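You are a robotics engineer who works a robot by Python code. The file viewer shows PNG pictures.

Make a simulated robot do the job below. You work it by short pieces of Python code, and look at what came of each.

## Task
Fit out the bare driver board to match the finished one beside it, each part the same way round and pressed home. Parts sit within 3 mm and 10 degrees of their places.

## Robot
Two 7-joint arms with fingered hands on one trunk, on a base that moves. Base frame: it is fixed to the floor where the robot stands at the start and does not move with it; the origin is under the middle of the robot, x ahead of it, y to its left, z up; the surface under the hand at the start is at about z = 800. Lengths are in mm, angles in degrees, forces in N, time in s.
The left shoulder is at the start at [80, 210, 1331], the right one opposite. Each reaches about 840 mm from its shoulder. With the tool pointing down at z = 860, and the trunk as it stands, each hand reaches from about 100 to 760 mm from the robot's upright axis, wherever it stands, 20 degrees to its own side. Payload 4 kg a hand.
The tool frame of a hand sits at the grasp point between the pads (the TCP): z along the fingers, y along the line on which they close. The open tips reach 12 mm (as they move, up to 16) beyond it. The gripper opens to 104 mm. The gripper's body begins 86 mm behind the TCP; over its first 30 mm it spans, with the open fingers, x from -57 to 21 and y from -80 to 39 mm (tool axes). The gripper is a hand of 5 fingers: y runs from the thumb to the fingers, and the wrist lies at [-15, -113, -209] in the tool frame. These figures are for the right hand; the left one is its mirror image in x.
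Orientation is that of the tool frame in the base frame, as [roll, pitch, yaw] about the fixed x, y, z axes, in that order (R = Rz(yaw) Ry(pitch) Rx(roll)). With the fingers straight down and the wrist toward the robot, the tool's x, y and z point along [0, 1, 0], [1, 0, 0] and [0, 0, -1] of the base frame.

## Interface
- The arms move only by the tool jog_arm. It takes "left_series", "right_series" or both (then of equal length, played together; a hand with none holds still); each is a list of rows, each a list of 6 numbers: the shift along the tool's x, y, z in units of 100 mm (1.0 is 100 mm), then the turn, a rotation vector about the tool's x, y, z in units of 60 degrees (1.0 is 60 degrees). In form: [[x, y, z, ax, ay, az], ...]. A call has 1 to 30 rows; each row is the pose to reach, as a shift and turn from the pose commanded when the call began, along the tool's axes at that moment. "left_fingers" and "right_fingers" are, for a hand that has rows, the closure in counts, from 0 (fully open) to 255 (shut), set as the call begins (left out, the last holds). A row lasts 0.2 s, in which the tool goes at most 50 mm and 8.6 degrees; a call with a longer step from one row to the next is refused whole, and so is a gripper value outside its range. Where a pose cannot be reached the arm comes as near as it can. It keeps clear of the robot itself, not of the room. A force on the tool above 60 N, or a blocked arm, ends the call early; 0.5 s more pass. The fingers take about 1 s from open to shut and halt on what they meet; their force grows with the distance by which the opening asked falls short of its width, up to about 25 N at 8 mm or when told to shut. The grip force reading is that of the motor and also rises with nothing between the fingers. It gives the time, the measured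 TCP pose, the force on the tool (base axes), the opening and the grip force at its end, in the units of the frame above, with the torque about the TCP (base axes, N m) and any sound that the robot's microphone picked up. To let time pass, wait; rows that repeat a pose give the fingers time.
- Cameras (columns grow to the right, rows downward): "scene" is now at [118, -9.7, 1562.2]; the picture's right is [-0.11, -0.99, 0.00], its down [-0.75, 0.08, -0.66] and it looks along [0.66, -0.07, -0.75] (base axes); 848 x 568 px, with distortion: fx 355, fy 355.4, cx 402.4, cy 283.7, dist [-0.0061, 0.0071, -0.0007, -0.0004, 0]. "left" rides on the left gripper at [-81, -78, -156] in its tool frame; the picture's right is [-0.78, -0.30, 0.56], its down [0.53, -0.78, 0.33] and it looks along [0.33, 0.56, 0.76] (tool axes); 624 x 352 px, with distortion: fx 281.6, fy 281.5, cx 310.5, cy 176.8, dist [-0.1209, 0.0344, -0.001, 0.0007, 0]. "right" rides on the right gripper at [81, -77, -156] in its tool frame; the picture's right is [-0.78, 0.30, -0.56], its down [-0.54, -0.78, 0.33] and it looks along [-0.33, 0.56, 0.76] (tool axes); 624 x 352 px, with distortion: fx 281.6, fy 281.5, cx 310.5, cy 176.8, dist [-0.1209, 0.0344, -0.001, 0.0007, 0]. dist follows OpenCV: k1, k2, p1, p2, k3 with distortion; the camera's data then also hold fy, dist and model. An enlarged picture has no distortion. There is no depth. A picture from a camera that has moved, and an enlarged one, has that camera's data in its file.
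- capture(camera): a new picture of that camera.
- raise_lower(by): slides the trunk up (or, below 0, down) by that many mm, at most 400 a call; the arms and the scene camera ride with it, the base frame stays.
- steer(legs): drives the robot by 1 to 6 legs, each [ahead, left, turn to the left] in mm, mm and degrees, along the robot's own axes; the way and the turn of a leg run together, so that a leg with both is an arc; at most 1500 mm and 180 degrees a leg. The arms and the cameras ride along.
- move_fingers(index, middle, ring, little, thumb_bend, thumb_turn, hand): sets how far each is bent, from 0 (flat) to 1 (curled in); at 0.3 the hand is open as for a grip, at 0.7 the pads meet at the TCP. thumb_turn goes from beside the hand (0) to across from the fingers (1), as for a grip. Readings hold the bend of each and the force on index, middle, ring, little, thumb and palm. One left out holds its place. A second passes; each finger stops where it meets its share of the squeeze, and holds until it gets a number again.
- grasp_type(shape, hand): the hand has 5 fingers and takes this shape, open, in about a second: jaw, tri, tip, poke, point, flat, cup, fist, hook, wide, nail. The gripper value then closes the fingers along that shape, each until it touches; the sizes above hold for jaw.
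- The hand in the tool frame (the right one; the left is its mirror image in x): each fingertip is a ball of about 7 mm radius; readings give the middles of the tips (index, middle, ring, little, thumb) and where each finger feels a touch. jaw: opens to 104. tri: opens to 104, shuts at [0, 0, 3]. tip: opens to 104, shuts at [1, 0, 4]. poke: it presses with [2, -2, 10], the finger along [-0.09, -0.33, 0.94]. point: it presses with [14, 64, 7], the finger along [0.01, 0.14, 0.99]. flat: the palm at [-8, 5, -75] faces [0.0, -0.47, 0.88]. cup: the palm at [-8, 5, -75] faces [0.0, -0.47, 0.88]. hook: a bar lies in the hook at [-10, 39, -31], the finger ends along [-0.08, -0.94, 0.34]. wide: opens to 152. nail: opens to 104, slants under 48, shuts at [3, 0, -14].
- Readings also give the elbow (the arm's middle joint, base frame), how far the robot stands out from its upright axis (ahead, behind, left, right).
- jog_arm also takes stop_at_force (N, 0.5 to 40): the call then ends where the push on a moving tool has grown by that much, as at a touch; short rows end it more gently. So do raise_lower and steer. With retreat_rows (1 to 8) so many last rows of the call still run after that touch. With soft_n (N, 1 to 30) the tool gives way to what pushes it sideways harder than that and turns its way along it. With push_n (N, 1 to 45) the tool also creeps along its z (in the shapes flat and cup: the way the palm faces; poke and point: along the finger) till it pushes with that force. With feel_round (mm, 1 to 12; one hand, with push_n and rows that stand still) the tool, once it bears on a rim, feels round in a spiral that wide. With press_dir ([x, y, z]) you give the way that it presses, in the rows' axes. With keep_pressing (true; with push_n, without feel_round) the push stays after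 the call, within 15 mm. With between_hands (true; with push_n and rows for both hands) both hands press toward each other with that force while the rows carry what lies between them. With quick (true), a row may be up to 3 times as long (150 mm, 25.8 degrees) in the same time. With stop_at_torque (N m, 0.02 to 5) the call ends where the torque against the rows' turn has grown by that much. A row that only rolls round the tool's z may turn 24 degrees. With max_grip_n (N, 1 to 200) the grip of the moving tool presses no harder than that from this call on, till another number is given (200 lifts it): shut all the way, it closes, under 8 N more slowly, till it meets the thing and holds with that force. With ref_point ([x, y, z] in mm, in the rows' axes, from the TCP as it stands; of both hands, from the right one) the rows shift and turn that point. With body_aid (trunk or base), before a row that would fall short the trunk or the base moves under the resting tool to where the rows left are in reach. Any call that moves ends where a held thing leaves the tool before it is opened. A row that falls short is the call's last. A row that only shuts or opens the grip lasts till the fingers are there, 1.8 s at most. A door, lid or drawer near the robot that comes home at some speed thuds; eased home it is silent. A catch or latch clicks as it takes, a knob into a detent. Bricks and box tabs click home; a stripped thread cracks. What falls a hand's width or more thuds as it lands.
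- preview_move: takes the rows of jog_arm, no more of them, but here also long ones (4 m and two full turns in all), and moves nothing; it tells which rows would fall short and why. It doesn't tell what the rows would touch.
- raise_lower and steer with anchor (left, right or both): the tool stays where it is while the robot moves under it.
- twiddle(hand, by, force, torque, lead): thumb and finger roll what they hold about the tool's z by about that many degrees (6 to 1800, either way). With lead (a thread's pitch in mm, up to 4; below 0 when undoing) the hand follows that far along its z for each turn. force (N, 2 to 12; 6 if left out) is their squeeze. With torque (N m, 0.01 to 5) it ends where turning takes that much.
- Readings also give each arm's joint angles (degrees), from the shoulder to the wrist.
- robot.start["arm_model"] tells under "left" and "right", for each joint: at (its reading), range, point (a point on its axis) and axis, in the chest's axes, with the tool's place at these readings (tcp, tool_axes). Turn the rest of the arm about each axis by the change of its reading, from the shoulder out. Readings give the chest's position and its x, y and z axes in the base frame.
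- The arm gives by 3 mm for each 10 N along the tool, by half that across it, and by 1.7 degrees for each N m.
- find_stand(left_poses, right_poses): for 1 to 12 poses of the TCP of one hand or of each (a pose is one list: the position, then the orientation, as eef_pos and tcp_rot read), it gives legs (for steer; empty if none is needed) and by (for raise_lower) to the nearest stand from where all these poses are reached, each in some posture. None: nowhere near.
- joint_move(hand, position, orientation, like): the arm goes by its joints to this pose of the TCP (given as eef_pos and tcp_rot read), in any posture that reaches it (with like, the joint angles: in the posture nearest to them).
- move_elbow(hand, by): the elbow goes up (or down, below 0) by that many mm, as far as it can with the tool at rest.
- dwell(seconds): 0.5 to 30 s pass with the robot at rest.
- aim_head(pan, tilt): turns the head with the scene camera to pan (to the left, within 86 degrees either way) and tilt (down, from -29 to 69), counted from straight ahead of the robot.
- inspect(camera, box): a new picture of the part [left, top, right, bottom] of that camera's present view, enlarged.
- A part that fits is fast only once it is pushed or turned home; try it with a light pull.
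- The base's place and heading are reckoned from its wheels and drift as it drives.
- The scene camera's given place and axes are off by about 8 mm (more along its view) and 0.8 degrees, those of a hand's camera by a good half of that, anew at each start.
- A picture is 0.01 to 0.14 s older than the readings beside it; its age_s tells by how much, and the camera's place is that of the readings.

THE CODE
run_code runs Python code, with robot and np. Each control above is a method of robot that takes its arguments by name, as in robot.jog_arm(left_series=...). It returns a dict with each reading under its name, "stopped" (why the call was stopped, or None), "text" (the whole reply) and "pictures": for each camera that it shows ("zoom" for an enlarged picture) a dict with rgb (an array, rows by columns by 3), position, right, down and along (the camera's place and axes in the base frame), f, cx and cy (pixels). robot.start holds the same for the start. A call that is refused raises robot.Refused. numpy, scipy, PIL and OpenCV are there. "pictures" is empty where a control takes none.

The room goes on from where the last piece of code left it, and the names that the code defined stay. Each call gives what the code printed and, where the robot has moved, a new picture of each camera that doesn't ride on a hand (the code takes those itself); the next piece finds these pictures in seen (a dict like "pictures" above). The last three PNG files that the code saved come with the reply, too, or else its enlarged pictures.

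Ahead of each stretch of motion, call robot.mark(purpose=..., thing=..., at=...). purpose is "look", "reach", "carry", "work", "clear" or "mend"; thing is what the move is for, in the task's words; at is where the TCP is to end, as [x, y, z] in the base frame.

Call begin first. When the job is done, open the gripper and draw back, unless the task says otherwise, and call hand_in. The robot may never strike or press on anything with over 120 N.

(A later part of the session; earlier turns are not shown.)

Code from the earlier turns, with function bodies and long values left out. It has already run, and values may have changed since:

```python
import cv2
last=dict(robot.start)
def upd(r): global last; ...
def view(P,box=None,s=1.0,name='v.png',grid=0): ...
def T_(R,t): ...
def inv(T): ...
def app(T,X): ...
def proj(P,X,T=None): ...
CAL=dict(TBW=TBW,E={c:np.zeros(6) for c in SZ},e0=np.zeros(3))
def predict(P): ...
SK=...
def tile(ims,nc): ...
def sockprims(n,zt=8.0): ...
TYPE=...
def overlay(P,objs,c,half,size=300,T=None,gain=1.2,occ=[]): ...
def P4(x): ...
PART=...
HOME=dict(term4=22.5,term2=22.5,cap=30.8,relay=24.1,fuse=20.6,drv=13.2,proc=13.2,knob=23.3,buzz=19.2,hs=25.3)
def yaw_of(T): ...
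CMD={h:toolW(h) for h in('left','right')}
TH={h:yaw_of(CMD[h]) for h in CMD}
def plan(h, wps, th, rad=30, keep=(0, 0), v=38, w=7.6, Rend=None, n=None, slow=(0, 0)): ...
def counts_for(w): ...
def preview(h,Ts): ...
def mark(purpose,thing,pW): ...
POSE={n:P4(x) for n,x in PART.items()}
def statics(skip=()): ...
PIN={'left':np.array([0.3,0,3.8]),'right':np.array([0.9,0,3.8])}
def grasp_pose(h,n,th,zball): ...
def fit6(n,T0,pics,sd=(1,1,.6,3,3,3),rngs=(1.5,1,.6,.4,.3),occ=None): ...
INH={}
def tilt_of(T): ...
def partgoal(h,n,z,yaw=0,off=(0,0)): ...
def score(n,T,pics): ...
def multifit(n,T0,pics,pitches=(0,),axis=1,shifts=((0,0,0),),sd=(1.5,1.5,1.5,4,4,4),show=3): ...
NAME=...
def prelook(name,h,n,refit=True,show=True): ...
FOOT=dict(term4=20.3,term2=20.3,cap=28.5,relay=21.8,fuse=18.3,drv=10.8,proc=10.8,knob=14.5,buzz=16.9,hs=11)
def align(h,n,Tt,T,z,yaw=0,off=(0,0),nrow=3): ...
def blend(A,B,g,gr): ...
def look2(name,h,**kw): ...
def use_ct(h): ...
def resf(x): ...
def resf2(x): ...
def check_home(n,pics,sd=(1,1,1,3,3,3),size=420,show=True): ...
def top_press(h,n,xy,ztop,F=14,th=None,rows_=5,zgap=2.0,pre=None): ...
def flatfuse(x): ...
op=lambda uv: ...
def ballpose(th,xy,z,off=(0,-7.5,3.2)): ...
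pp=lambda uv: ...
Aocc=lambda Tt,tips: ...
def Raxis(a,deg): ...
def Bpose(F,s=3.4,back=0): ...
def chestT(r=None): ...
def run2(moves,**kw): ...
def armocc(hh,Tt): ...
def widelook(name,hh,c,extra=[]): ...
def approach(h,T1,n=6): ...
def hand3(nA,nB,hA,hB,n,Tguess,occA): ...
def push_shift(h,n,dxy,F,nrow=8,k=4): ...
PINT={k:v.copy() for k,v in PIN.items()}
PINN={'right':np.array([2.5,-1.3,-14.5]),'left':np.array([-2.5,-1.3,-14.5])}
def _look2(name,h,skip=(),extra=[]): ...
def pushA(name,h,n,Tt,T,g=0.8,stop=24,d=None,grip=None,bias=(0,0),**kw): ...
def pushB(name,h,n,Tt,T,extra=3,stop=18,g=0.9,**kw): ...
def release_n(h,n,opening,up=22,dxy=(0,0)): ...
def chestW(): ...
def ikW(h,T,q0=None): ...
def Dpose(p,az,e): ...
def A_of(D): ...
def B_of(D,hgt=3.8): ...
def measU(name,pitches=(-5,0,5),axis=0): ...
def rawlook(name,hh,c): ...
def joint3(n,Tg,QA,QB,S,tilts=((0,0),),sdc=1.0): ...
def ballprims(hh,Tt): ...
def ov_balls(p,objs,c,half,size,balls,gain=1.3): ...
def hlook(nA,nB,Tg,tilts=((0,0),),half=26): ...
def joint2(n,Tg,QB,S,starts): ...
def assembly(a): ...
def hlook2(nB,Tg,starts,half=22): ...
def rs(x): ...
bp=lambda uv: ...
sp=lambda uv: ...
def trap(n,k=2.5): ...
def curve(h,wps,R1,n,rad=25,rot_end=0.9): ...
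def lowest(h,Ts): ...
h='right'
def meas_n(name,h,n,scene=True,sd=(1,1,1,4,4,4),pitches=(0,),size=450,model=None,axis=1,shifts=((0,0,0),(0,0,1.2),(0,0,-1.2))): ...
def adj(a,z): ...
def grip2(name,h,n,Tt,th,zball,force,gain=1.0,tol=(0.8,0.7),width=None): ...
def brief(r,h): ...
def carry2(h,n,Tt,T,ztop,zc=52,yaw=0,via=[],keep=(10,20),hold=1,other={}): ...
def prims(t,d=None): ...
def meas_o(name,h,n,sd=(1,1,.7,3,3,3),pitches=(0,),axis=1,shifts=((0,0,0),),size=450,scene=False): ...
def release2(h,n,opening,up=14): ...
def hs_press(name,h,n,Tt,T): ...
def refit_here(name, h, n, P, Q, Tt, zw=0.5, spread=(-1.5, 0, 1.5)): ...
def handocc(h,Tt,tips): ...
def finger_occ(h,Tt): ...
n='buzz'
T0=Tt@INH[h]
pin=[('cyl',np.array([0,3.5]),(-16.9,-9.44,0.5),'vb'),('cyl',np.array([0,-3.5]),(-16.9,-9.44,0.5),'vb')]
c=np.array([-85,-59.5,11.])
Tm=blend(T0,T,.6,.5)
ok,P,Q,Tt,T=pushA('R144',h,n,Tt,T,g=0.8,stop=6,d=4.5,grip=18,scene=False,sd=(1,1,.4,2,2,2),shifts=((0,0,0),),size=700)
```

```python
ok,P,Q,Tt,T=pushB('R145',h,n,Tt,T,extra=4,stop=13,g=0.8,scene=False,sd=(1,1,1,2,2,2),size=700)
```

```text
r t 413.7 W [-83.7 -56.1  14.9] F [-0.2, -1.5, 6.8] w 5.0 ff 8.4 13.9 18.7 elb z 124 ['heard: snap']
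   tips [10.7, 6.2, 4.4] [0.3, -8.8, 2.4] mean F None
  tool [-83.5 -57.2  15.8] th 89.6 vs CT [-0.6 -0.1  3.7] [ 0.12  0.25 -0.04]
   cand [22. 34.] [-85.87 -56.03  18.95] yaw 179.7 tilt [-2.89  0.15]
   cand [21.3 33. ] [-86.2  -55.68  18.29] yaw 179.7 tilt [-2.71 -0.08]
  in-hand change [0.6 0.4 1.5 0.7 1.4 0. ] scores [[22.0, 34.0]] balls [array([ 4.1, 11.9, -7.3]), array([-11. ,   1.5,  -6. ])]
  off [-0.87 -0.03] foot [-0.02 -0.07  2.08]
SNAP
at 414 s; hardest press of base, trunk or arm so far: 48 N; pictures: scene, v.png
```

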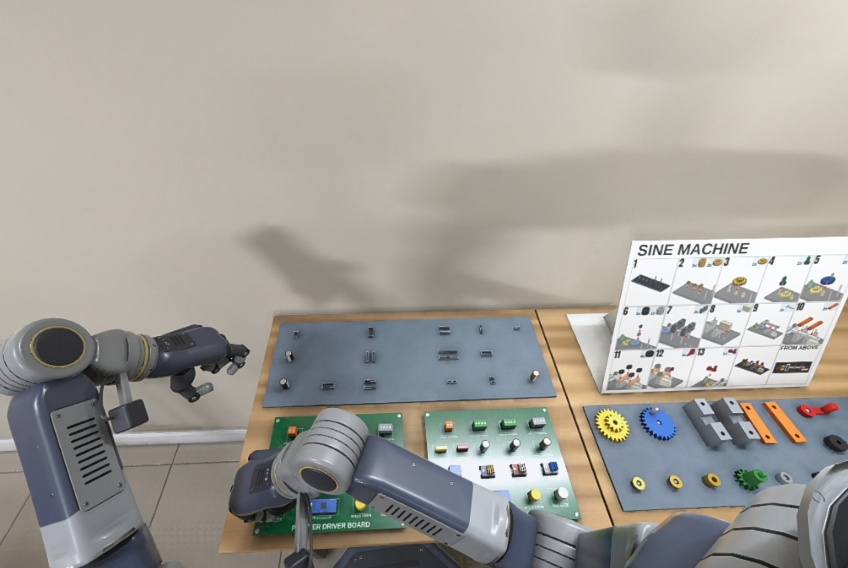

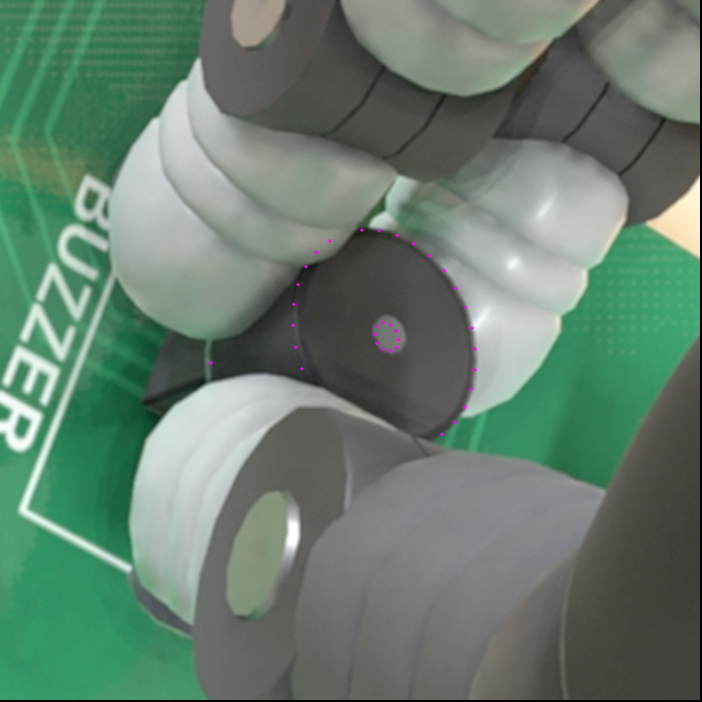

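```python
r=release2(h,n,20,up=20)
P,Q,Tt=look2('R146',h); Q['occ']=finger_occ(h,Tt)
check_home(n,[Q])
for k in ('capA','capB','capC'): print(k,PART[k],SK[k])
print(prims('cap')); print(PIN,PINT,PINN)
print({k:SK[k] for k in SK})
```

```text
r t 415.0 W [-84.2 -56.5  36.3] F [0.1, 0.0, 0.1] w 21.0 ff 0.1 0.0 0.0 elb z 126 
  tool [-83.9 -57.8  35.9] th 89.7 vs CT [-1.1 -0.8  0.7] [-0.08 -0.01  0.01]
  home check buzz [ 0.28 -0.09 -0.05 -1.78  0.45  0.  ] [[38.0, 57.0]]
capA [-105.32  205.19   24.36   -0.  ] (-20, 18)
capB [-105.17  145.1    24.46   90.  ] (32, 18)
capC [374.77 145.38  24.71  -0.  ] (84, 18)
[('cyl', array([0, 0]), (-21.46, 0, 6.38), 'tvb'), ('cyl', array([0, 0]), (0, 0.15, 5.27), 't')]
{'left': array([ -2.5,  -1.3, -14.5]), 'right': array([-0.3,  0.8,  3.5])} {'left': array([-0.4, -1.4,  3.5]), 'right': array([ 0. , -1. ,  3.5])} {'right': array([  2.9,  -1.3, -14.5]), 'left': array([ -2.5,  -1.3, -14.5])}
{'orange': (-75, 55), 'greenA': (-20, 55), 'greenB': (32, 55), 'grey': (84, 55), 'fuseY': (-93, 18), 'fuseR': (-56, 18), 'capA': (-20, 18), 'capB': (32, 18), 'capC': (84, 18), 'relay': (-75, -18), 'purple': (-20, -18), 'red': (32, -18), 'white': (84, -18), 'buzz': (-85, -56), 'proc': (-15, -56), 'knobY': (45, -56), 'knobW': (88, -56), 'hsG': (-18, -18), 'hsS': (34, -18), 'hsB': (86, -18)}
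at 415 s; hardest press of base, trunk or arm so far: 48 N; pictures: scene, v.png
```

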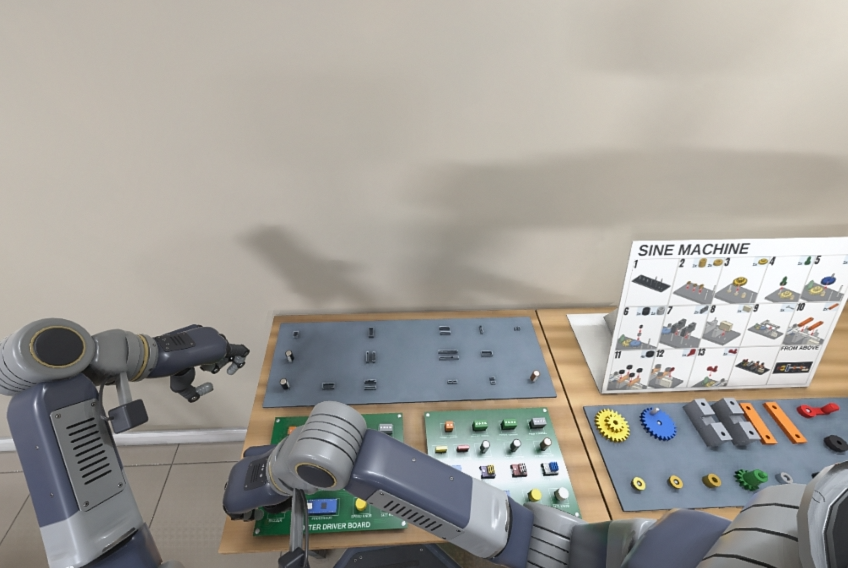

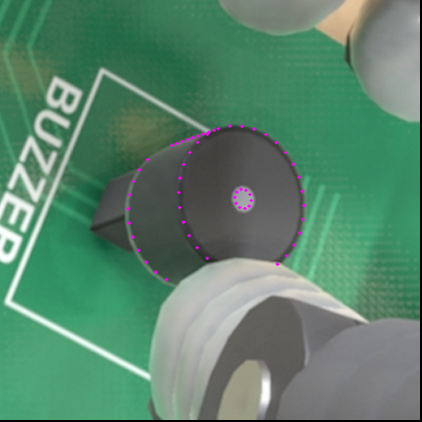

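```python
def zoomS(name,box):
    return robot.inspect(camera='scene',box=box)['pictures']['zoom']['rgb']
a=zoomS('a',[474,430,560,465]); b=zoomS('b',[268,340,308,400]); c=zoomS('c',[515,355,555,395])
print(a.shape,b.shape,c.shape)
from PIL import Image
H=420
def rs(im,H): return cv2.resize(im,(int(im.shape[1]*H/im.shape[0]),H),interpolation=cv2.INTER_CUBIC)
view(np.hstack([rs(a,H),rs(b,H),rs(c,H)]))
print(app(inv(CAL['TBW']),robot.capture(camera='scene')['pictures']['scene']['position']))
```

```text
(572, 848, 3) (572, 848, 3) (572, 848, 3)
[  96.6  -169.74  651.18]
at 415 s; hardest press of base, trunk or arm so far: 48 N; pictures: v.png
```

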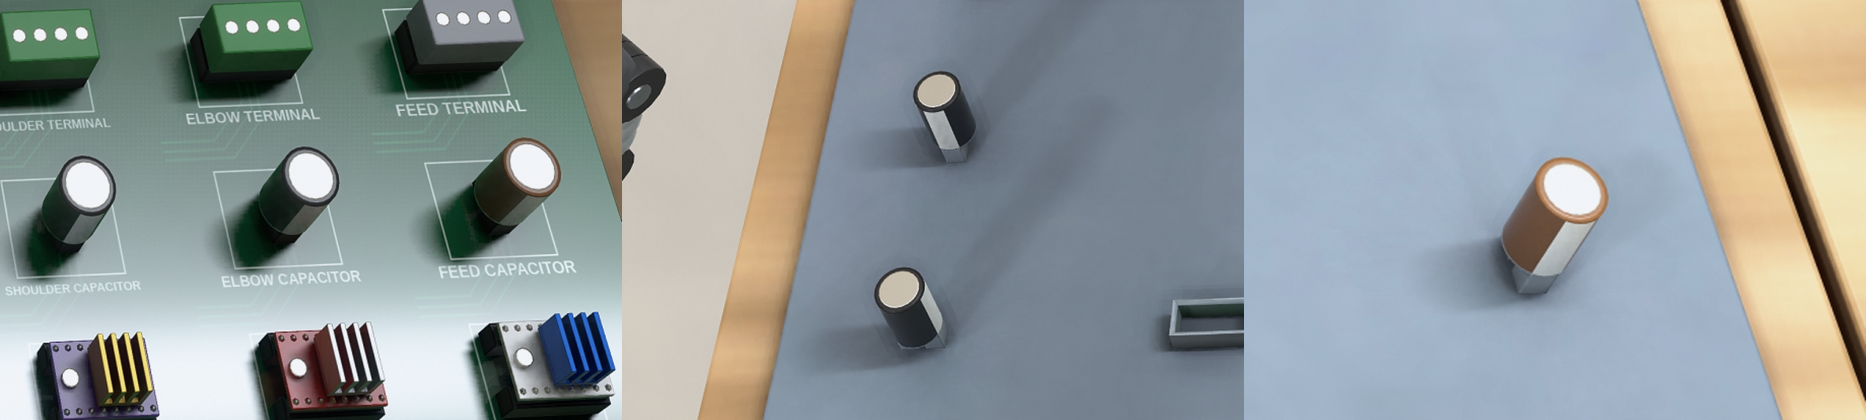

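```python
print(NAME['capA'],NAME['capB'],NAME['capC']); print(last['right_fingertips'])
PIN['right']=np.array([-0.8,1.3,3.5]); PIN['left']=np.array([0.6,1.0,3.5])
for k in('capA','capB','capC'): POSE[k]=P4(PART[k])
use_ct('right'); use_ct('left')
G=grasp_pose('right','capC',60,17.3); p0=CMD['right'][:3,3]; p1=G[:3,3]
TsR=plan('right',[[p0[0],p0[1],60],[p1[0],p1[1],66],p1],60,rad=22,keep=(18,22),slow=(0,12)); print(len(TsR),preview('right',TsR)[:200],lowest('right',TsR))
G=grasp_pose('left','capA',-90,17.0); p1=G[:3,3]
TsL=plan('left',[[p1[0],p1[1],66],p1],-90,rad=22,keep=(0,22),slow=(0,12),n=len(TsR)); print(len(TsL),preview('left',TsL)[:200],lowest('left',TsL))
print(app(TsR[-1],[-15,-113,-209]),app(TsR[-1],[81,-77,-156]))
```

```text
shoulder capacitor elbow capacitor feed capacitor
[[8.5, 17.6, 4.6], [-7.7, 17.1, 3.7], [-25.4, -7.0, -59.5], [-36.8, -7.4, -65.6], [-0.2, -18.9, 2.7]]
19 every row is in reach
right fingertips at the last pose, as now bent (base frame): [[748.0, -257.0, 826.0], [762.0, -267.0, 826.0], [763.0, -297.0, 889.0], [772.0, -304.0, 896.0], [736.0, -291.0, 827. wrist 230 cam 177 base 107
19 every row is in reach
left fingertips at the last pose, as now bent (base frame): [[843.0, 177.0, 846.0], [855.0, 199.0, 880.0], [872.0, 201.0, 887.0], [884.0, 201.0, 894.0], [846.0, 216.0, 847.0]] wrist 229 cam 176 base 106
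[480.85 100.53 229.8 ] [401.68  35.39 176.8 ]
at 415 s; hardest press of base, trunk or arm so far: 48 N; pictures: scene
```

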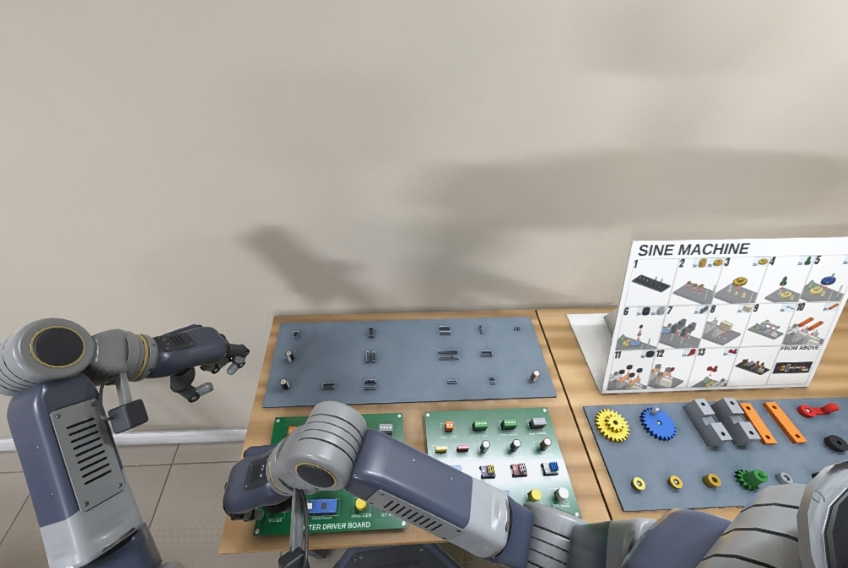

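```python
p=robot.capture(camera='scene')['pictures']['scene']; p['cam']='scene'; p['epoch']=1; p['T']=predict(p)
def ray(p,u,v):
    xy=cv2.undistortPoints(np.array([[[u,v]]],float),np.array([[355,0,402.4],[0,355.4,283.7],[0,0,1]]),np.array([-0.0061,0.0071,-0.0007,-0.0004,0]))[0,0]
    return p['T'][:3,3],p['T'][:3,:3]@np.r_[xy,1]
C,d=ray(p,607,392); bl=C+d*(-8-C[2])/d[2]; print('bl',bl)
C,d=ray(p,848,388); print('br',C+d*(-8-C[2])/d[2])
C,d=ray(p,632,241); tl=C+d*(bl[0]-C[0])/d[0]; print('tl',tl)
wr=np.array([480.85,100.5,229.8]); s=np.clip((wr-bl)@(tl-bl)/((tl-bl)@(tl-bl)),0,1); print('wrist to edge',np.linalg.norm(wr-(bl+s*(tl-bl))))
```

```text
bl [515.85 116.37  -8.  ]
br [997.21 109.05  -8.  ]
tl [515.85 278.73 238.94]
wrist to edge 148.0980216492965
at 415 s; hardest press of base, trunk or arm so far: 48 N; pictures: none, as the robot has not moved
```

```python
mark('reach','shoulder capacitor and feed capacitor',TsL[-1][:3,3])
upd(robot.grasp_type(shape='tri',hand='left'))
r=run2({'right':(TsR+[TsR[-1]]*2,counts_for(27)),'left':(TsL+[TsL[-1]]*2,counts_for(27))},stop_at_force=None) if False else run2({'right':(TsR+[TsR[-1]]*2,counts_for(27)),'left':(TsL+[TsL[-1]]*2,counts_for(27))})
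TH['right']=60; TH['left']=-90
PR,QR,TtR=prelook('R147','right','capC',show=False)
PL,QL,TtL=prelook('L73','left','capA',show=False)
view(tile([overlay(q,[(POSE[k],prims('cap'))],POSE[k][:3,3]-[0,0,8],25,size=560,gain=1.3,occ=q['occ']) for q,k in((QL,'capA'),(QR,'capC'))],2))
```

```text
r t 420.6 W [376.4 147.7  19.1] F [-0.2, 1.4, 0.1] w 24.9 ff 0.0 0.0 0.0 elb z 123 
l t 420.6 W [-103.9  205.5   21.4] F [0.0, 0.6, -0.5] w 25.9 ff 0.0 0.1 0.1 elb z 173 
  tool [375.5 146.2  19.6] th 60.0 vs CT [-0.   2.2 -1.2] [-0.22 -0.03  0.01]
  refit d [0.13 0.08 0.  ] inl 0.87 n 117
  pinch centre in part [-0.16  2.09 -8.58] tips [9.2, 19.3, 3.9] [0.0, -21.1, 2.9]
  tool [-105.1  204.4   20.7] th -90.0 vs CT [ 1.2 -0.1  0.2] [ 0.25 -0.05  0.03]
  refit d [-0.07 -0.03  0.  ] inl 0.87 n 117
  pinch centre in part [ 1.33 -0.1  -7.17] tips [-9.7, 20.1, 3.9] [0.5, -21.5, 3.0]
at 421 s; hardest press of base, trunk or arm so far: 48 N; pictures: scene, t.png, v.png
```

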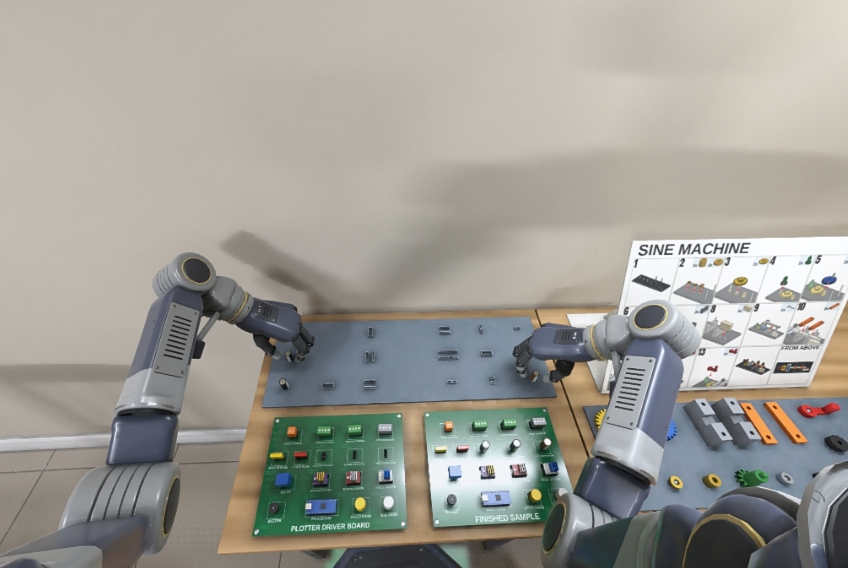

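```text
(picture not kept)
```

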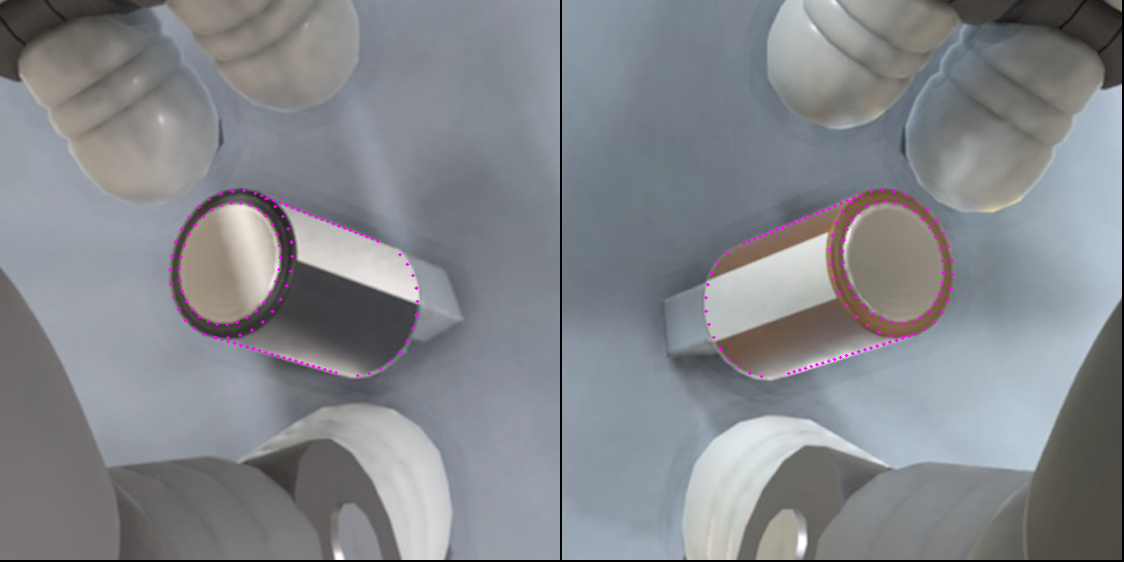

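```python
from scipy.ndimage import map_coordinates as mapc
def unwrap(Q,T,zs=np.linspace(-19,-3,33),an=np.arange(-180,180,0.5)):
    A,Z=np.meshgrid(np.radians(an),zs); X=np.stack([6.38*np.sin(A),-6.38*np.cos(A),Z],-1); uv=proj(Q,app(T,X.reshape(-1,3)))
    im=np.stack([mapc(Q['rgb'][...,c].astype(float),[uv[:,1],uv[:,0]],order=1) for c in range(3)],-1).reshape(len(zs),len(an),3)
    C=app(inv(T),Q['T'][:3,3]); vis=(np.sin(np.radians(an))*C[0]-np.cos(np.radians(an))*C[1])>0.25*np.hypot(C[0],C[1]); im[:,~vis]=0
    return an,im,vis
def stripe(Q,T,zs=np.linspace(-19,-3,33)):
    an,im,vis=unwrap(Q,T,zs); g=np.median(im[...,2],0); d=np.convolve(g,[1,1,1,0,-1,-1,-1],'same'); ok=np.convolve(vis,np.ones(9),'same')>8.5; d[~ok]=0
    i,j=d.argmax(),d.argmin(); print('  stripe rise at %.1f (%.0f) fall at %.1f (%.0f)'%(an[i],d[i],an[j],d[j])); return im
ims=[stripe(QR,POSE['capC']),stripe(QL,POSE['capA'])]
view(cv2.resize(np.vstack(ims).astype(np.uint8),None,fx=1.5,fy=3))
```

```text
stripe rise at -27.0 (238) fall at 26.0 (-223)
  stripe rise at -24.0 (298) fall at -96.5 (-22)
at 421 s; hardest press of base, trunk or arm so far: 48 N; pictures: v.png
```

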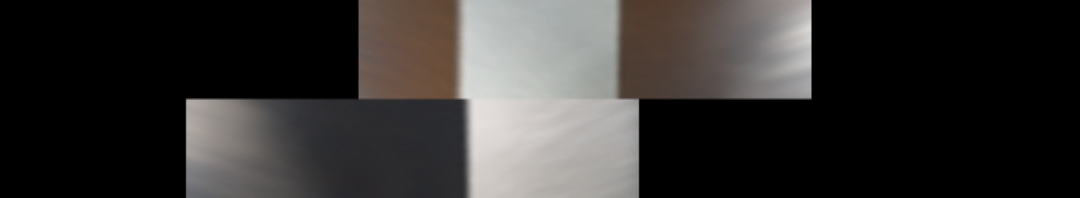

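```python
_p2=prims
def prims(t,d=None):
    if t=='caps': return _p2('cap')+[('box',np.array([-2.84,-5.78,-20.5]),np.array([2.84,-5.77,-1.5]),'v')]
    return _p2(t,d)
HOME['caps']=HOME['cap']; FOOT['caps']=FOOT['cap']
for k in('capA','capB','capC'): TYPE[k]='caps'
for q,k in((QL,'capA'),(QR,'capC')):
    T_x,x,info=fit6(k,POSE[k],[q],sd=(1,1,.05,2,2,4),rngs=(.6,.4,.3)); print(k,x.round(2),score(k,T_x,[q]))
h='left'; n='capA'
P,Q,Tt,T=grip2('L74',h,n,TtL,-90,17.2,11,tol=(0.8,1.2))
print(last['left_fingertips'], last['left_finger forces'] if 'left_finger forces' in last else '')
view(overlay(Q,[(T,prims('caps'))],T[:3,3]-[0,0,8],22,size=600,gain=1.3,occ=Q['occ']))
```

```text
capA [ 0.04 -0.03  0.   -0.11  0.48  1.48] (np.float64(140.0442107461519), np.int64(176))
capC [-0.05  0.01  0.   -0.64  0.02  0.47] (np.float64(154.23035983169922), np.int64(176))
l t 421.5 W [-106.6  204.9   20. ] F [0.3, 0.0, 0.8] w 25.9 ff 0.1 0.1 0.1 elb z 172 
Traceback (most recent call last):
  File "code139", line 8, in _look2
    localize(P,skip=skip,extra=extra); Q['T']=P['T']; P['z']=Q; Tt=toolvis(P); return P,Q,Tt
    ~~~~~~~~^^^^^^^^^^^^^^^^^^^^^^^^^
  File "code93", line 4, in localize
    def localize(P,**kw): return _localize(P,quiet=True,**kw)
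                                 ~~~~~~~~~^^^^^^^^^^^^^^^^^^^
  File "code25", line 27, in localize
    a,b,v=samples(p,app(inv(T),C)); X.append(app(T,a[v])); Tg.append(b[v]@T[:3,:3].T); ID+=[k]*v.sum()
          ~~~~~~~^^^^^^^^^^^^^^^^^
  File "code18", line 32, in samples
    for ip,p in enumerate(pr):
                ~~~~~~~~~^^^^
TypeError: 'NoneType' object is not iterable
at 421 s; hardest press of base, trunk or arm so far: 48 N; pictures: scene, 3203_zoom.png, 3204_zoom.png, 3205_zoom.png
```

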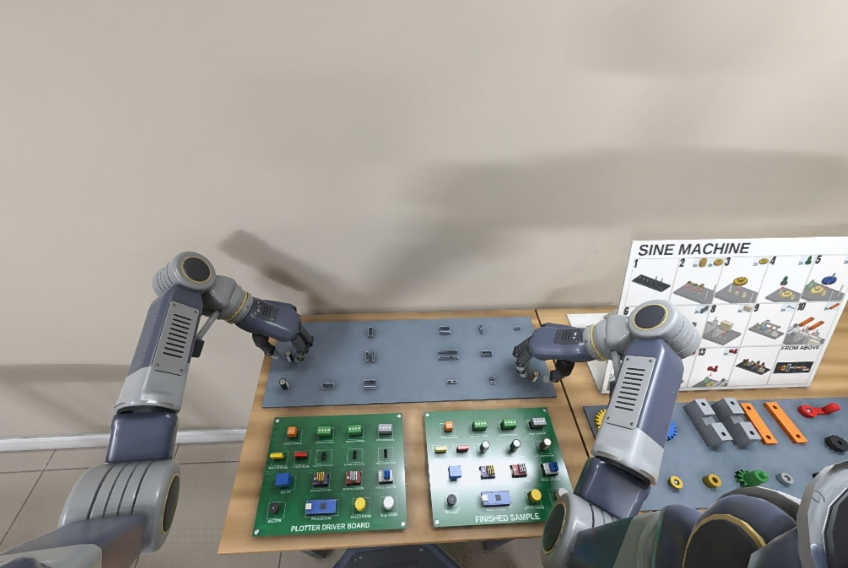

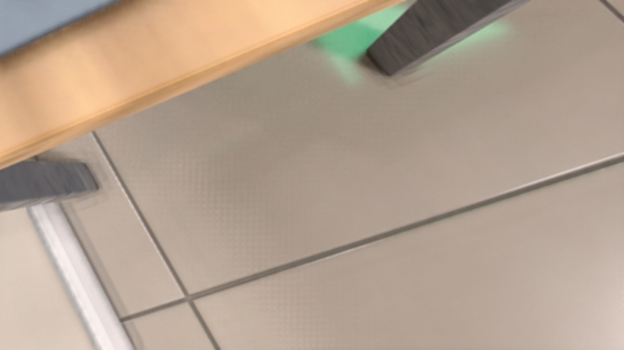

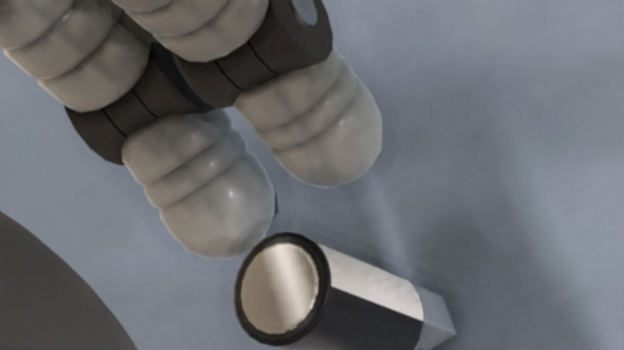

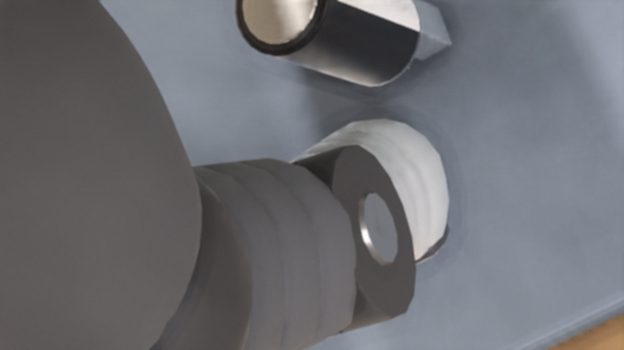

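```python
print([(n_,p is None) for T_x,p,n_ in statics() if p is None])
```

```text
[('h_capA', True), ('h_capB', True), ('h_capC', True), ('s_capA', True), ('s_capB', True), ('s_capC', True)]
at 421 s; hardest press of base, trunk or arm so far: 48 N; pictures: none, as the robot has not moved
```

```python
_sp=sockprims
def sockprims(n,z):
    if TYPE.get(n)=='caps':
        TYPE[n]='cap'
        try: return _sp(n,z)
        finally: TYPE[n]='caps'
    return _sp(n,z)
print(sockprims('capA',8.2))
PL,QL,TtL=prelook('L74a','left','capA',refit=False,show=False)
P,Q,Tt,T=grip2('L74',h,n,TtL,-90,17.2,11,gain=0,tol=(0.8,1.2))
print(last['left_fingertips'])
view(overlay(Q,[(T,prims('caps'))],T[:3,3]-[0,0,8],22,size=600,gain=1.3,occ=Q['occ']))
```

```text
[('box', array([-2.5, -6. ,  0.2]), array([ 2.5, -1. ,  8.2]), 'tvb'), ('box', array([-2.5,  1. ,  0.2]), array([2.5, 6. , 8.2]), 'tvb')]
  tool [-106.7  204.9   20. ] th -89.9 vs CT [-0.1  0.3 -0.7] [-0.26  0.02  0.09]
  pinch centre in part [-0.32  0.3  -7.86] tips [-9.7, 20.1, 3.9] [0.5, -21.5, 3.0]
  pinch error (tool axes) [ 0.3  -0.32  0.7 ] F [0.3, 0.0, 0.8]
l t 422.8 W [-106.5  205.1   20.4] F [0.9, -0.8, 0.4] w 3.8 ff 2.9 4.9 7.2 elb z 172 
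  tool [-106.2  205.    19.8] th -89.9 vs CT [ 0.5  0.2 -0.3] [ 0.02 -0.07  0.07]
  moved [-0.4 -0.7 -0.1 -0.9  0.2  2.6] score [117. 148.]
   touch [[5.2, -5.5, -9.0], [4.4, 6.4, -10.3], [-6.0, 0.8, -7.4]]
  balls [array([ 9.1, -8.3, -8.5]), array([-11.7,   0.1,  -7.5])]
[[-8.5, 9.8, 4.0], [8.7, 7.7, 3.9], [24.6, -6.6, -57.1], [35.8, -7.8, -63.5], [-1.0, -11.3, 3.0]]
at 423 s; hardest press of base, trunk or arm so far: 48 N; pictures: scene, t.png, g.png, v.png
```

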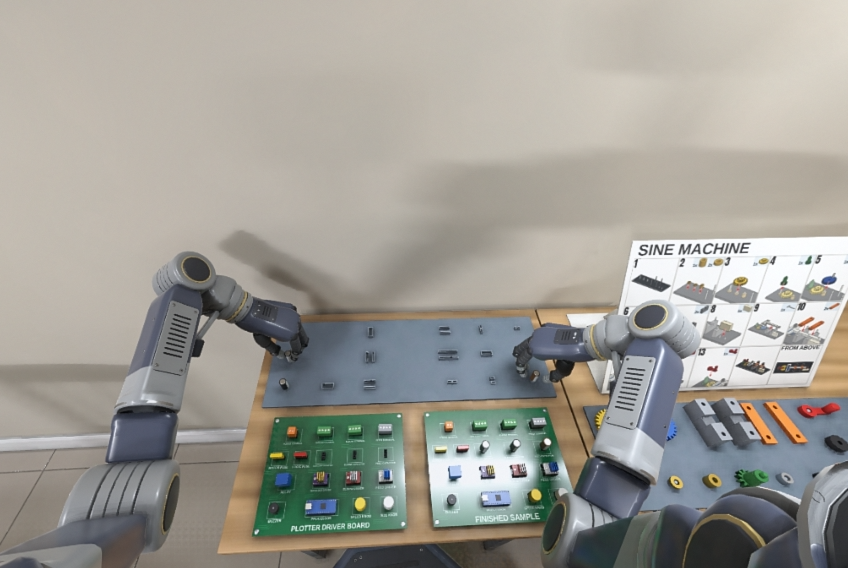

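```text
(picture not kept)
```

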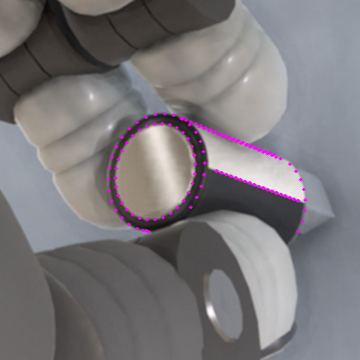

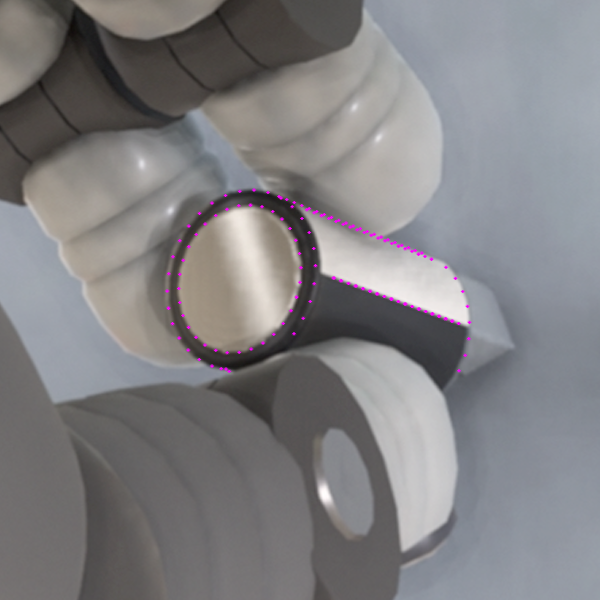

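```python
def liftcarry(h,n,Tt,T,ztop,zc,yaw=0):
    INH[h]=inv(Tt)@T; use_ct(h); POSE[n]=None; T0=CMD[h].copy()
    Tg=partgoal(h,n,ztop,yaw); th=TH[h]+(yaw_of(Tg)-TH[h]+180)%360-180; p=T0[:3,3]
    Ts=plan(h,[[p[0],p[1],zc+6],[Tg[0,3],Tg[1,3],max(zc,Tg[2,3]+24)],Tg[:3,3]],th,rad=18,keep=(22,20),Rend=Tg[:3,:3],w=8.0,slow=(10,3)); pv=preview(h,Ts); print('  rows',len(Ts),'th %.1f'%th,lowest(h,Ts),pv[:21])
    assert pv.startswith('every row'),pv
    return Ts,th
Ts,th=liftcarry(h,n,Tt,T,41,60)
print(np.array([ (t@INH[h])[:3,3] for t in Ts]).round(1))
```

```text
rows 11 th -92.5 wrist 230 cam 178 base 108 every row is in reach
[[-106.1  204.4   26. ]
 [-106.1  204.4   30.6]
 [-106.1  204.4   51.5]
 [ -95.3  181.    69.7]
 [ -80.1  148.    68.8]
 [ -64.8  115.1   67.8]
 [ -49.6   82.1   66.9]
 [ -34.4   49.2   65.9]
 [ -20.9   19.9   57.5]
 [ -20.    18.    42.5]
 [ -20.    18.    41. ]]
at 423 s; hardest press of base, trunk or arm so far: 48 N; pictures: scene
```

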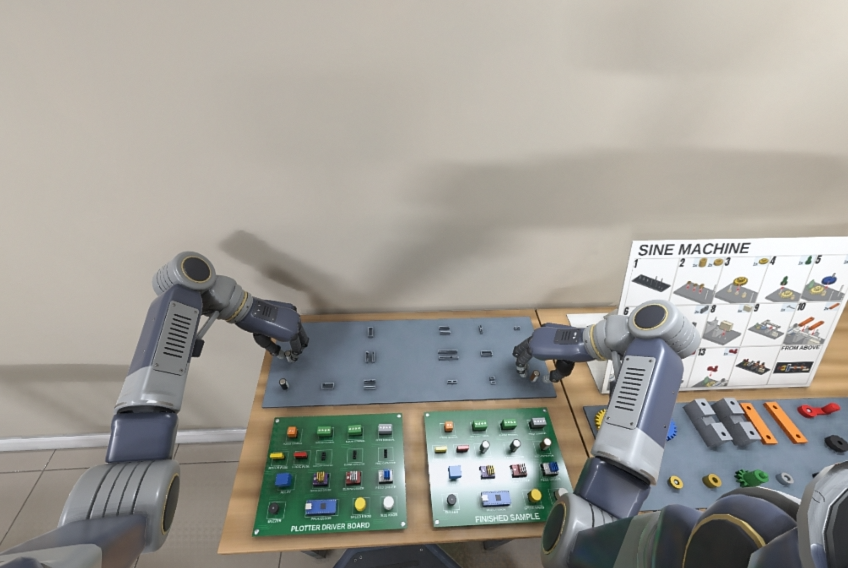

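```python
def addlift(h,Ts):
    T0=CMD[h]; up=[T_(T0[:3,:3],T0[:3,3]+[0,0,z]) for z in(1,5,12)]
    return up+[t for i,t in enumerate(Ts) if i>3 or t[2,3]>T0[2,3]+18]
Ts=addlift(h,Ts); mark('carry',NAME[n],Ts[-1][:3,3]); r=run2({h:(Ts+[Ts[-1]],None)}); TH[h]=th
P,Q,Tt,T=meas_n('L75',h,n,scene=True,sd=(1,1,.5,3,3,3),shifts=((0,0,0),),size=560)
```

```text
l t 425.7 W [-19.6  19.6  37.1] F [0.2, -0.5, -0.6] w 2.0 ff 5.2 6.1 10.7 elb z 119 
  tool [-20.4  19.   37.1] th -92.4 vs CT [-0.   0.4  0.6] [0.06 0.21 0.02]
   cand [145.4 209. ] [-18.23  18.4   40.88] yaw 8.0 tilt [ 3.31 -0.24]
  in-hand change [ 1.8 -0.  -0.7  0.4  3.1  7.9] scores [[104.0, 125.0], [41.0, 84.0]] balls [array([ 4.9, -9.1, -7.2]), array([-12.1,   1.5,  -7.8])]
  off [1.77 0.4 ] foot [ 0.12  0.52 12.43]
at 426 s; hardest press of base, trunk or arm so far: 48 N; pictures: scene, v.png
```

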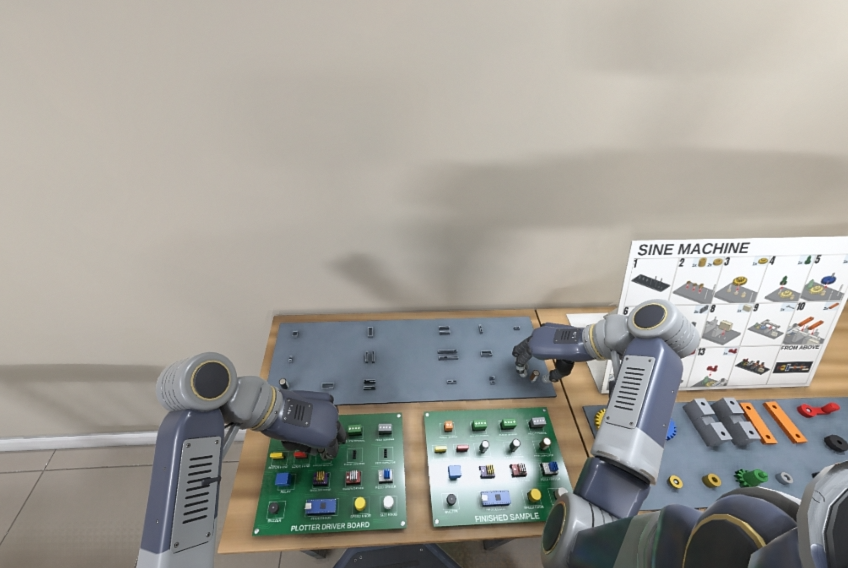

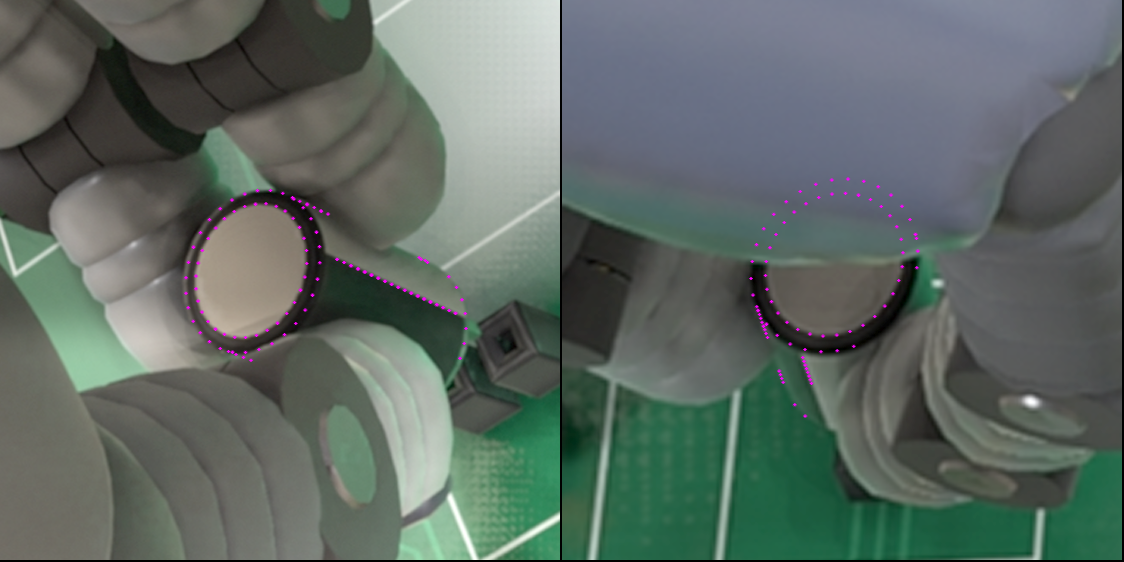

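```python
print(last['left_fingertips'])
r=align(h,n,Tt,T,39.5,yaw=0)
P,Q,Tt,T=meas_n('L76',h,n,scene=True,sd=(1,1,.5,3,3,3),shifts=((0,0,0),),size=560); print(last['left_fingertips'])
```

```text
[[-8.7, 8.2, 3.7], [8.3, 7.4, 4.0], [25.3, -3.4, -65.3], [37.8, -5.3, -70.1], [-1.3, -10.4, 3.3]]
l t 427.0 W [-21.   19.8  35.2] F [-0.4, 0.0, 0.4] w 1.9 ff 5.8 6.3 10.5 elb z 115 
  tool [-21.7  18.5  35.6] th -100.3 vs CT [ 0.1 -0.1  0.3] [-0.24  0.06  0.06]
   cand [136.2 191. ] [-19.78  17.52  39.15] yaw -1.0 tilt [0.73 0.56]
  in-hand change [ 0.1 -0.1 -0.3 -0.3  0.8 -1.1] scores [[100.0, 123.0], [36.0, 68.0]] balls [array([ 5. , -8.9, -6.8]), array([-12.1,   1.4,  -7.6])]
  off [ 0.22 -0.48] foot [-0.14 -0.75 10.66]
[[-8.7, 8.2, 3.7], [9.1, 7.2, 5.1], [25.3, -3.4, -65.3], [37.8, -5.3, -70.1], [-1.3, -10.4, 3.3]]
at 427 s; hardest press of base, trunk or arm so far: 48 N; pictures: scene, v.png
```

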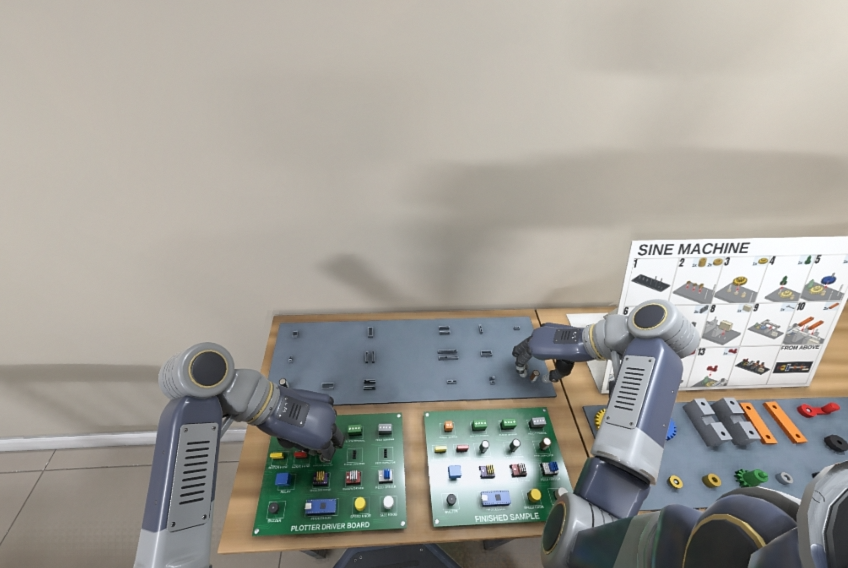

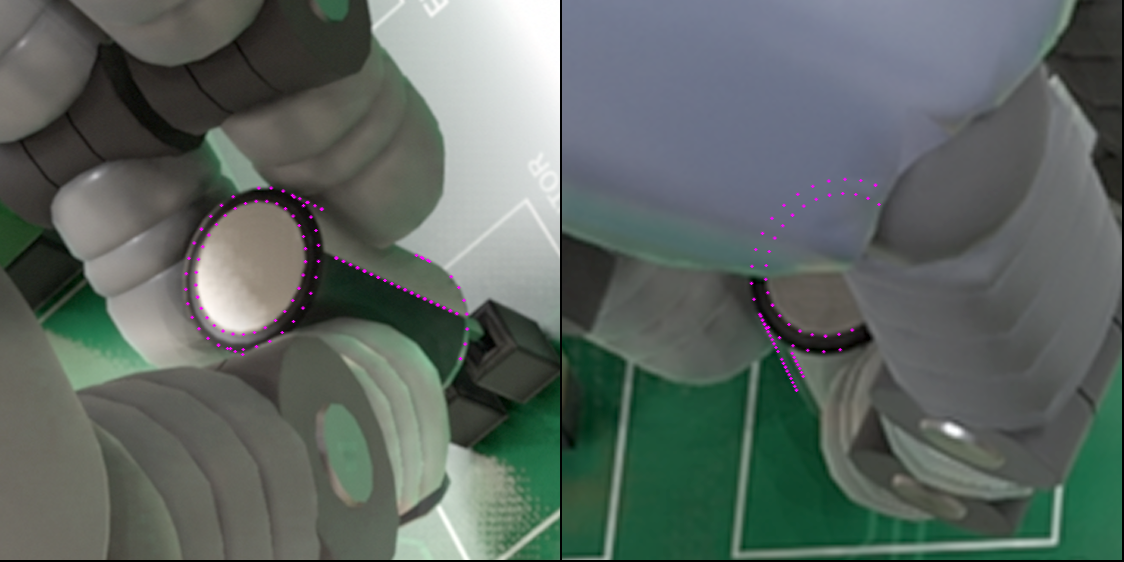

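```python
ok,P,Q,Tt,T=pushA('L77',h,n,Tt,T,g=0.6,stop=6,d=4.5,scene=True,sd=(1,1,.5,3,3,3),shifts=((0,0,0),),size=560); print(last['left_fingertips'])
```

```text
l t 428.3 W [-21.6  19.3  32.2] F [1.0, 0.4, 3.8] w 2.1 ff 6.1 8.3 10.4 elb z 118 
  tool [-21.3  18.4  32.3] th -100.2 vs CT [ 0.4 -0.6  1.2] [0.02 0.   0.09]
   cand [133.8 202. ] [-20.01  17.58  36.34] yaw -0.1 tilt [0.76 1.01]
  in-hand change [-0.7  0.2  0.5 -0.5  0.   0.8] scores [[99.0, 125.0], [35.0, 77.0]] balls [array([ 5.6, -9.1, -7.4]), array([-11.4,   1.5,  -8.1])]
  off [-0.01 -0.42] foot [-0.39 -0.93  7.85]
no snap
[[-8.7, 8.2, 3.7], [8.2, 7.3, 3.6], [25.3, -3.4, -65.3], [37.8, -5.3, -70.1], [-1.3, -10.4, 3.3]]
at 428 s; hardest press of base, trunk or arm so far: 48 N; pictures: scene, v.png
```

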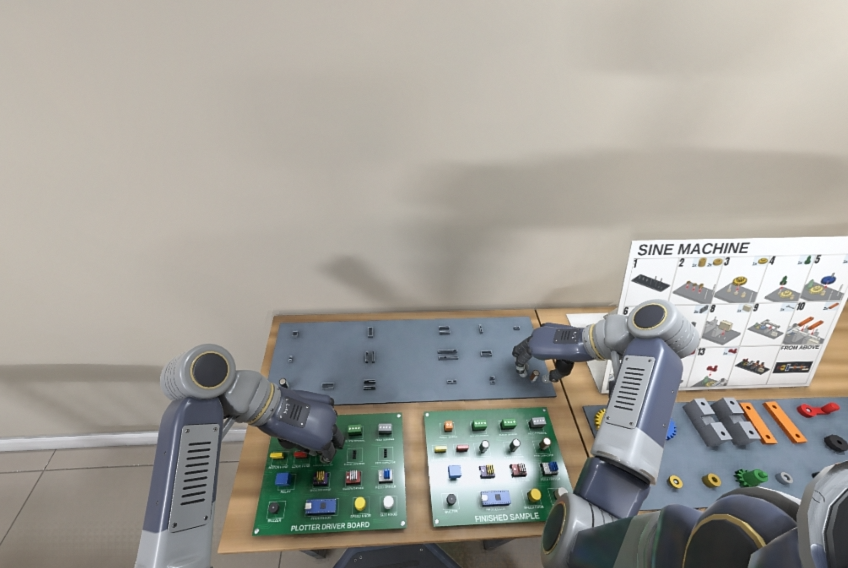

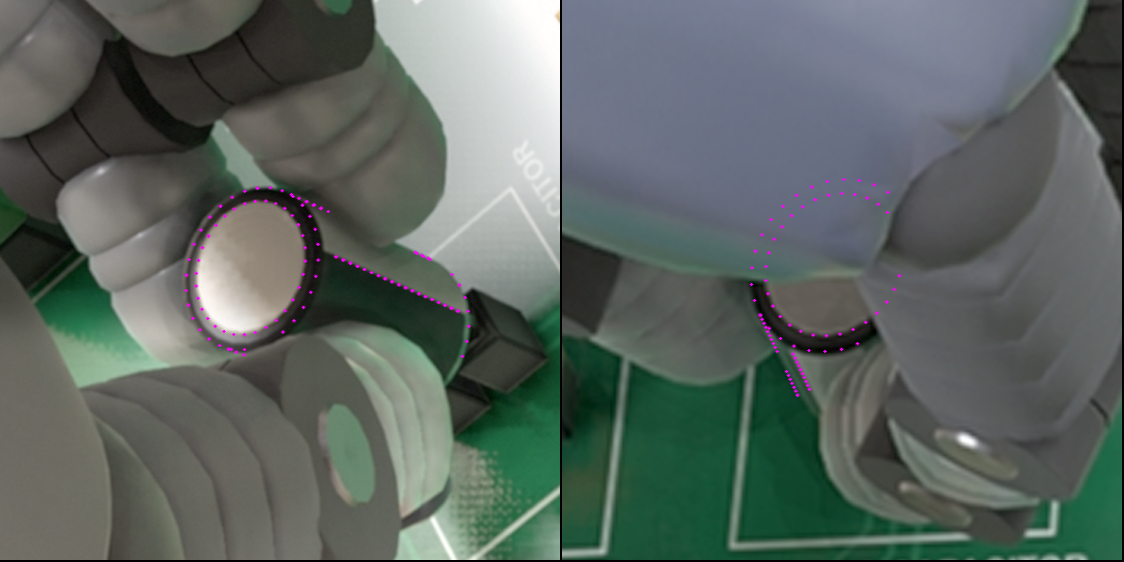

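```python
ok,P,Q,Tt,T=pushB('L78',h,n,Tt,T,extra=4,stop=10,g=0.8,scene=True,sd=(1,1,1,3,3,3),size=560); print(last['left_fingertips'])
```

```text
l t 429.9 W [-20.5  19.7  24.7] F [-0.6, 2.7, 10.9] w 3.4 ff 7.4 7.5 12.9 elb z 118 ['heard: snap']
   tips [-8.0, 9.3, 3.3] [-1.3, -10.4, 3.3] mean F None
  tool [-21.3  18.7  25.2] th -100.3 vs CT [ 0.4 -0.6  3.6] [ 0.15 -0.   -0.02]
   cand [142.7 219. ] [-19.66  18.17  30.16] yaw 0.3 tilt [1.35 1.29]
   cand [142. 219.] [-19.66  18.18  30.16] yaw 0.2 tilt [1.34 1.31]
  in-hand change [ 0.3  0.3  0.9 -0.4  0.6  0.5] scores [[107.0, 134.0], [36.0, 85.0]] balls [array([ 6.4, -8.9, -7.9]), array([-11.6,   1.3,  -9.2])]
  off [0.34 0.17] foot [-0.33 -0.47  1.68]
SNAP
[[-8.0, 9.3, 3.3], [9.1, 5.8, 4.3], [25.3, -3.4, -65.3], [37.8, -5.3, -70.1], [-1.3, -10.4, 3.3]]
at 430 s; hardest press of base, trunk or arm so far: 48 N; pictures: scene, v.png
```

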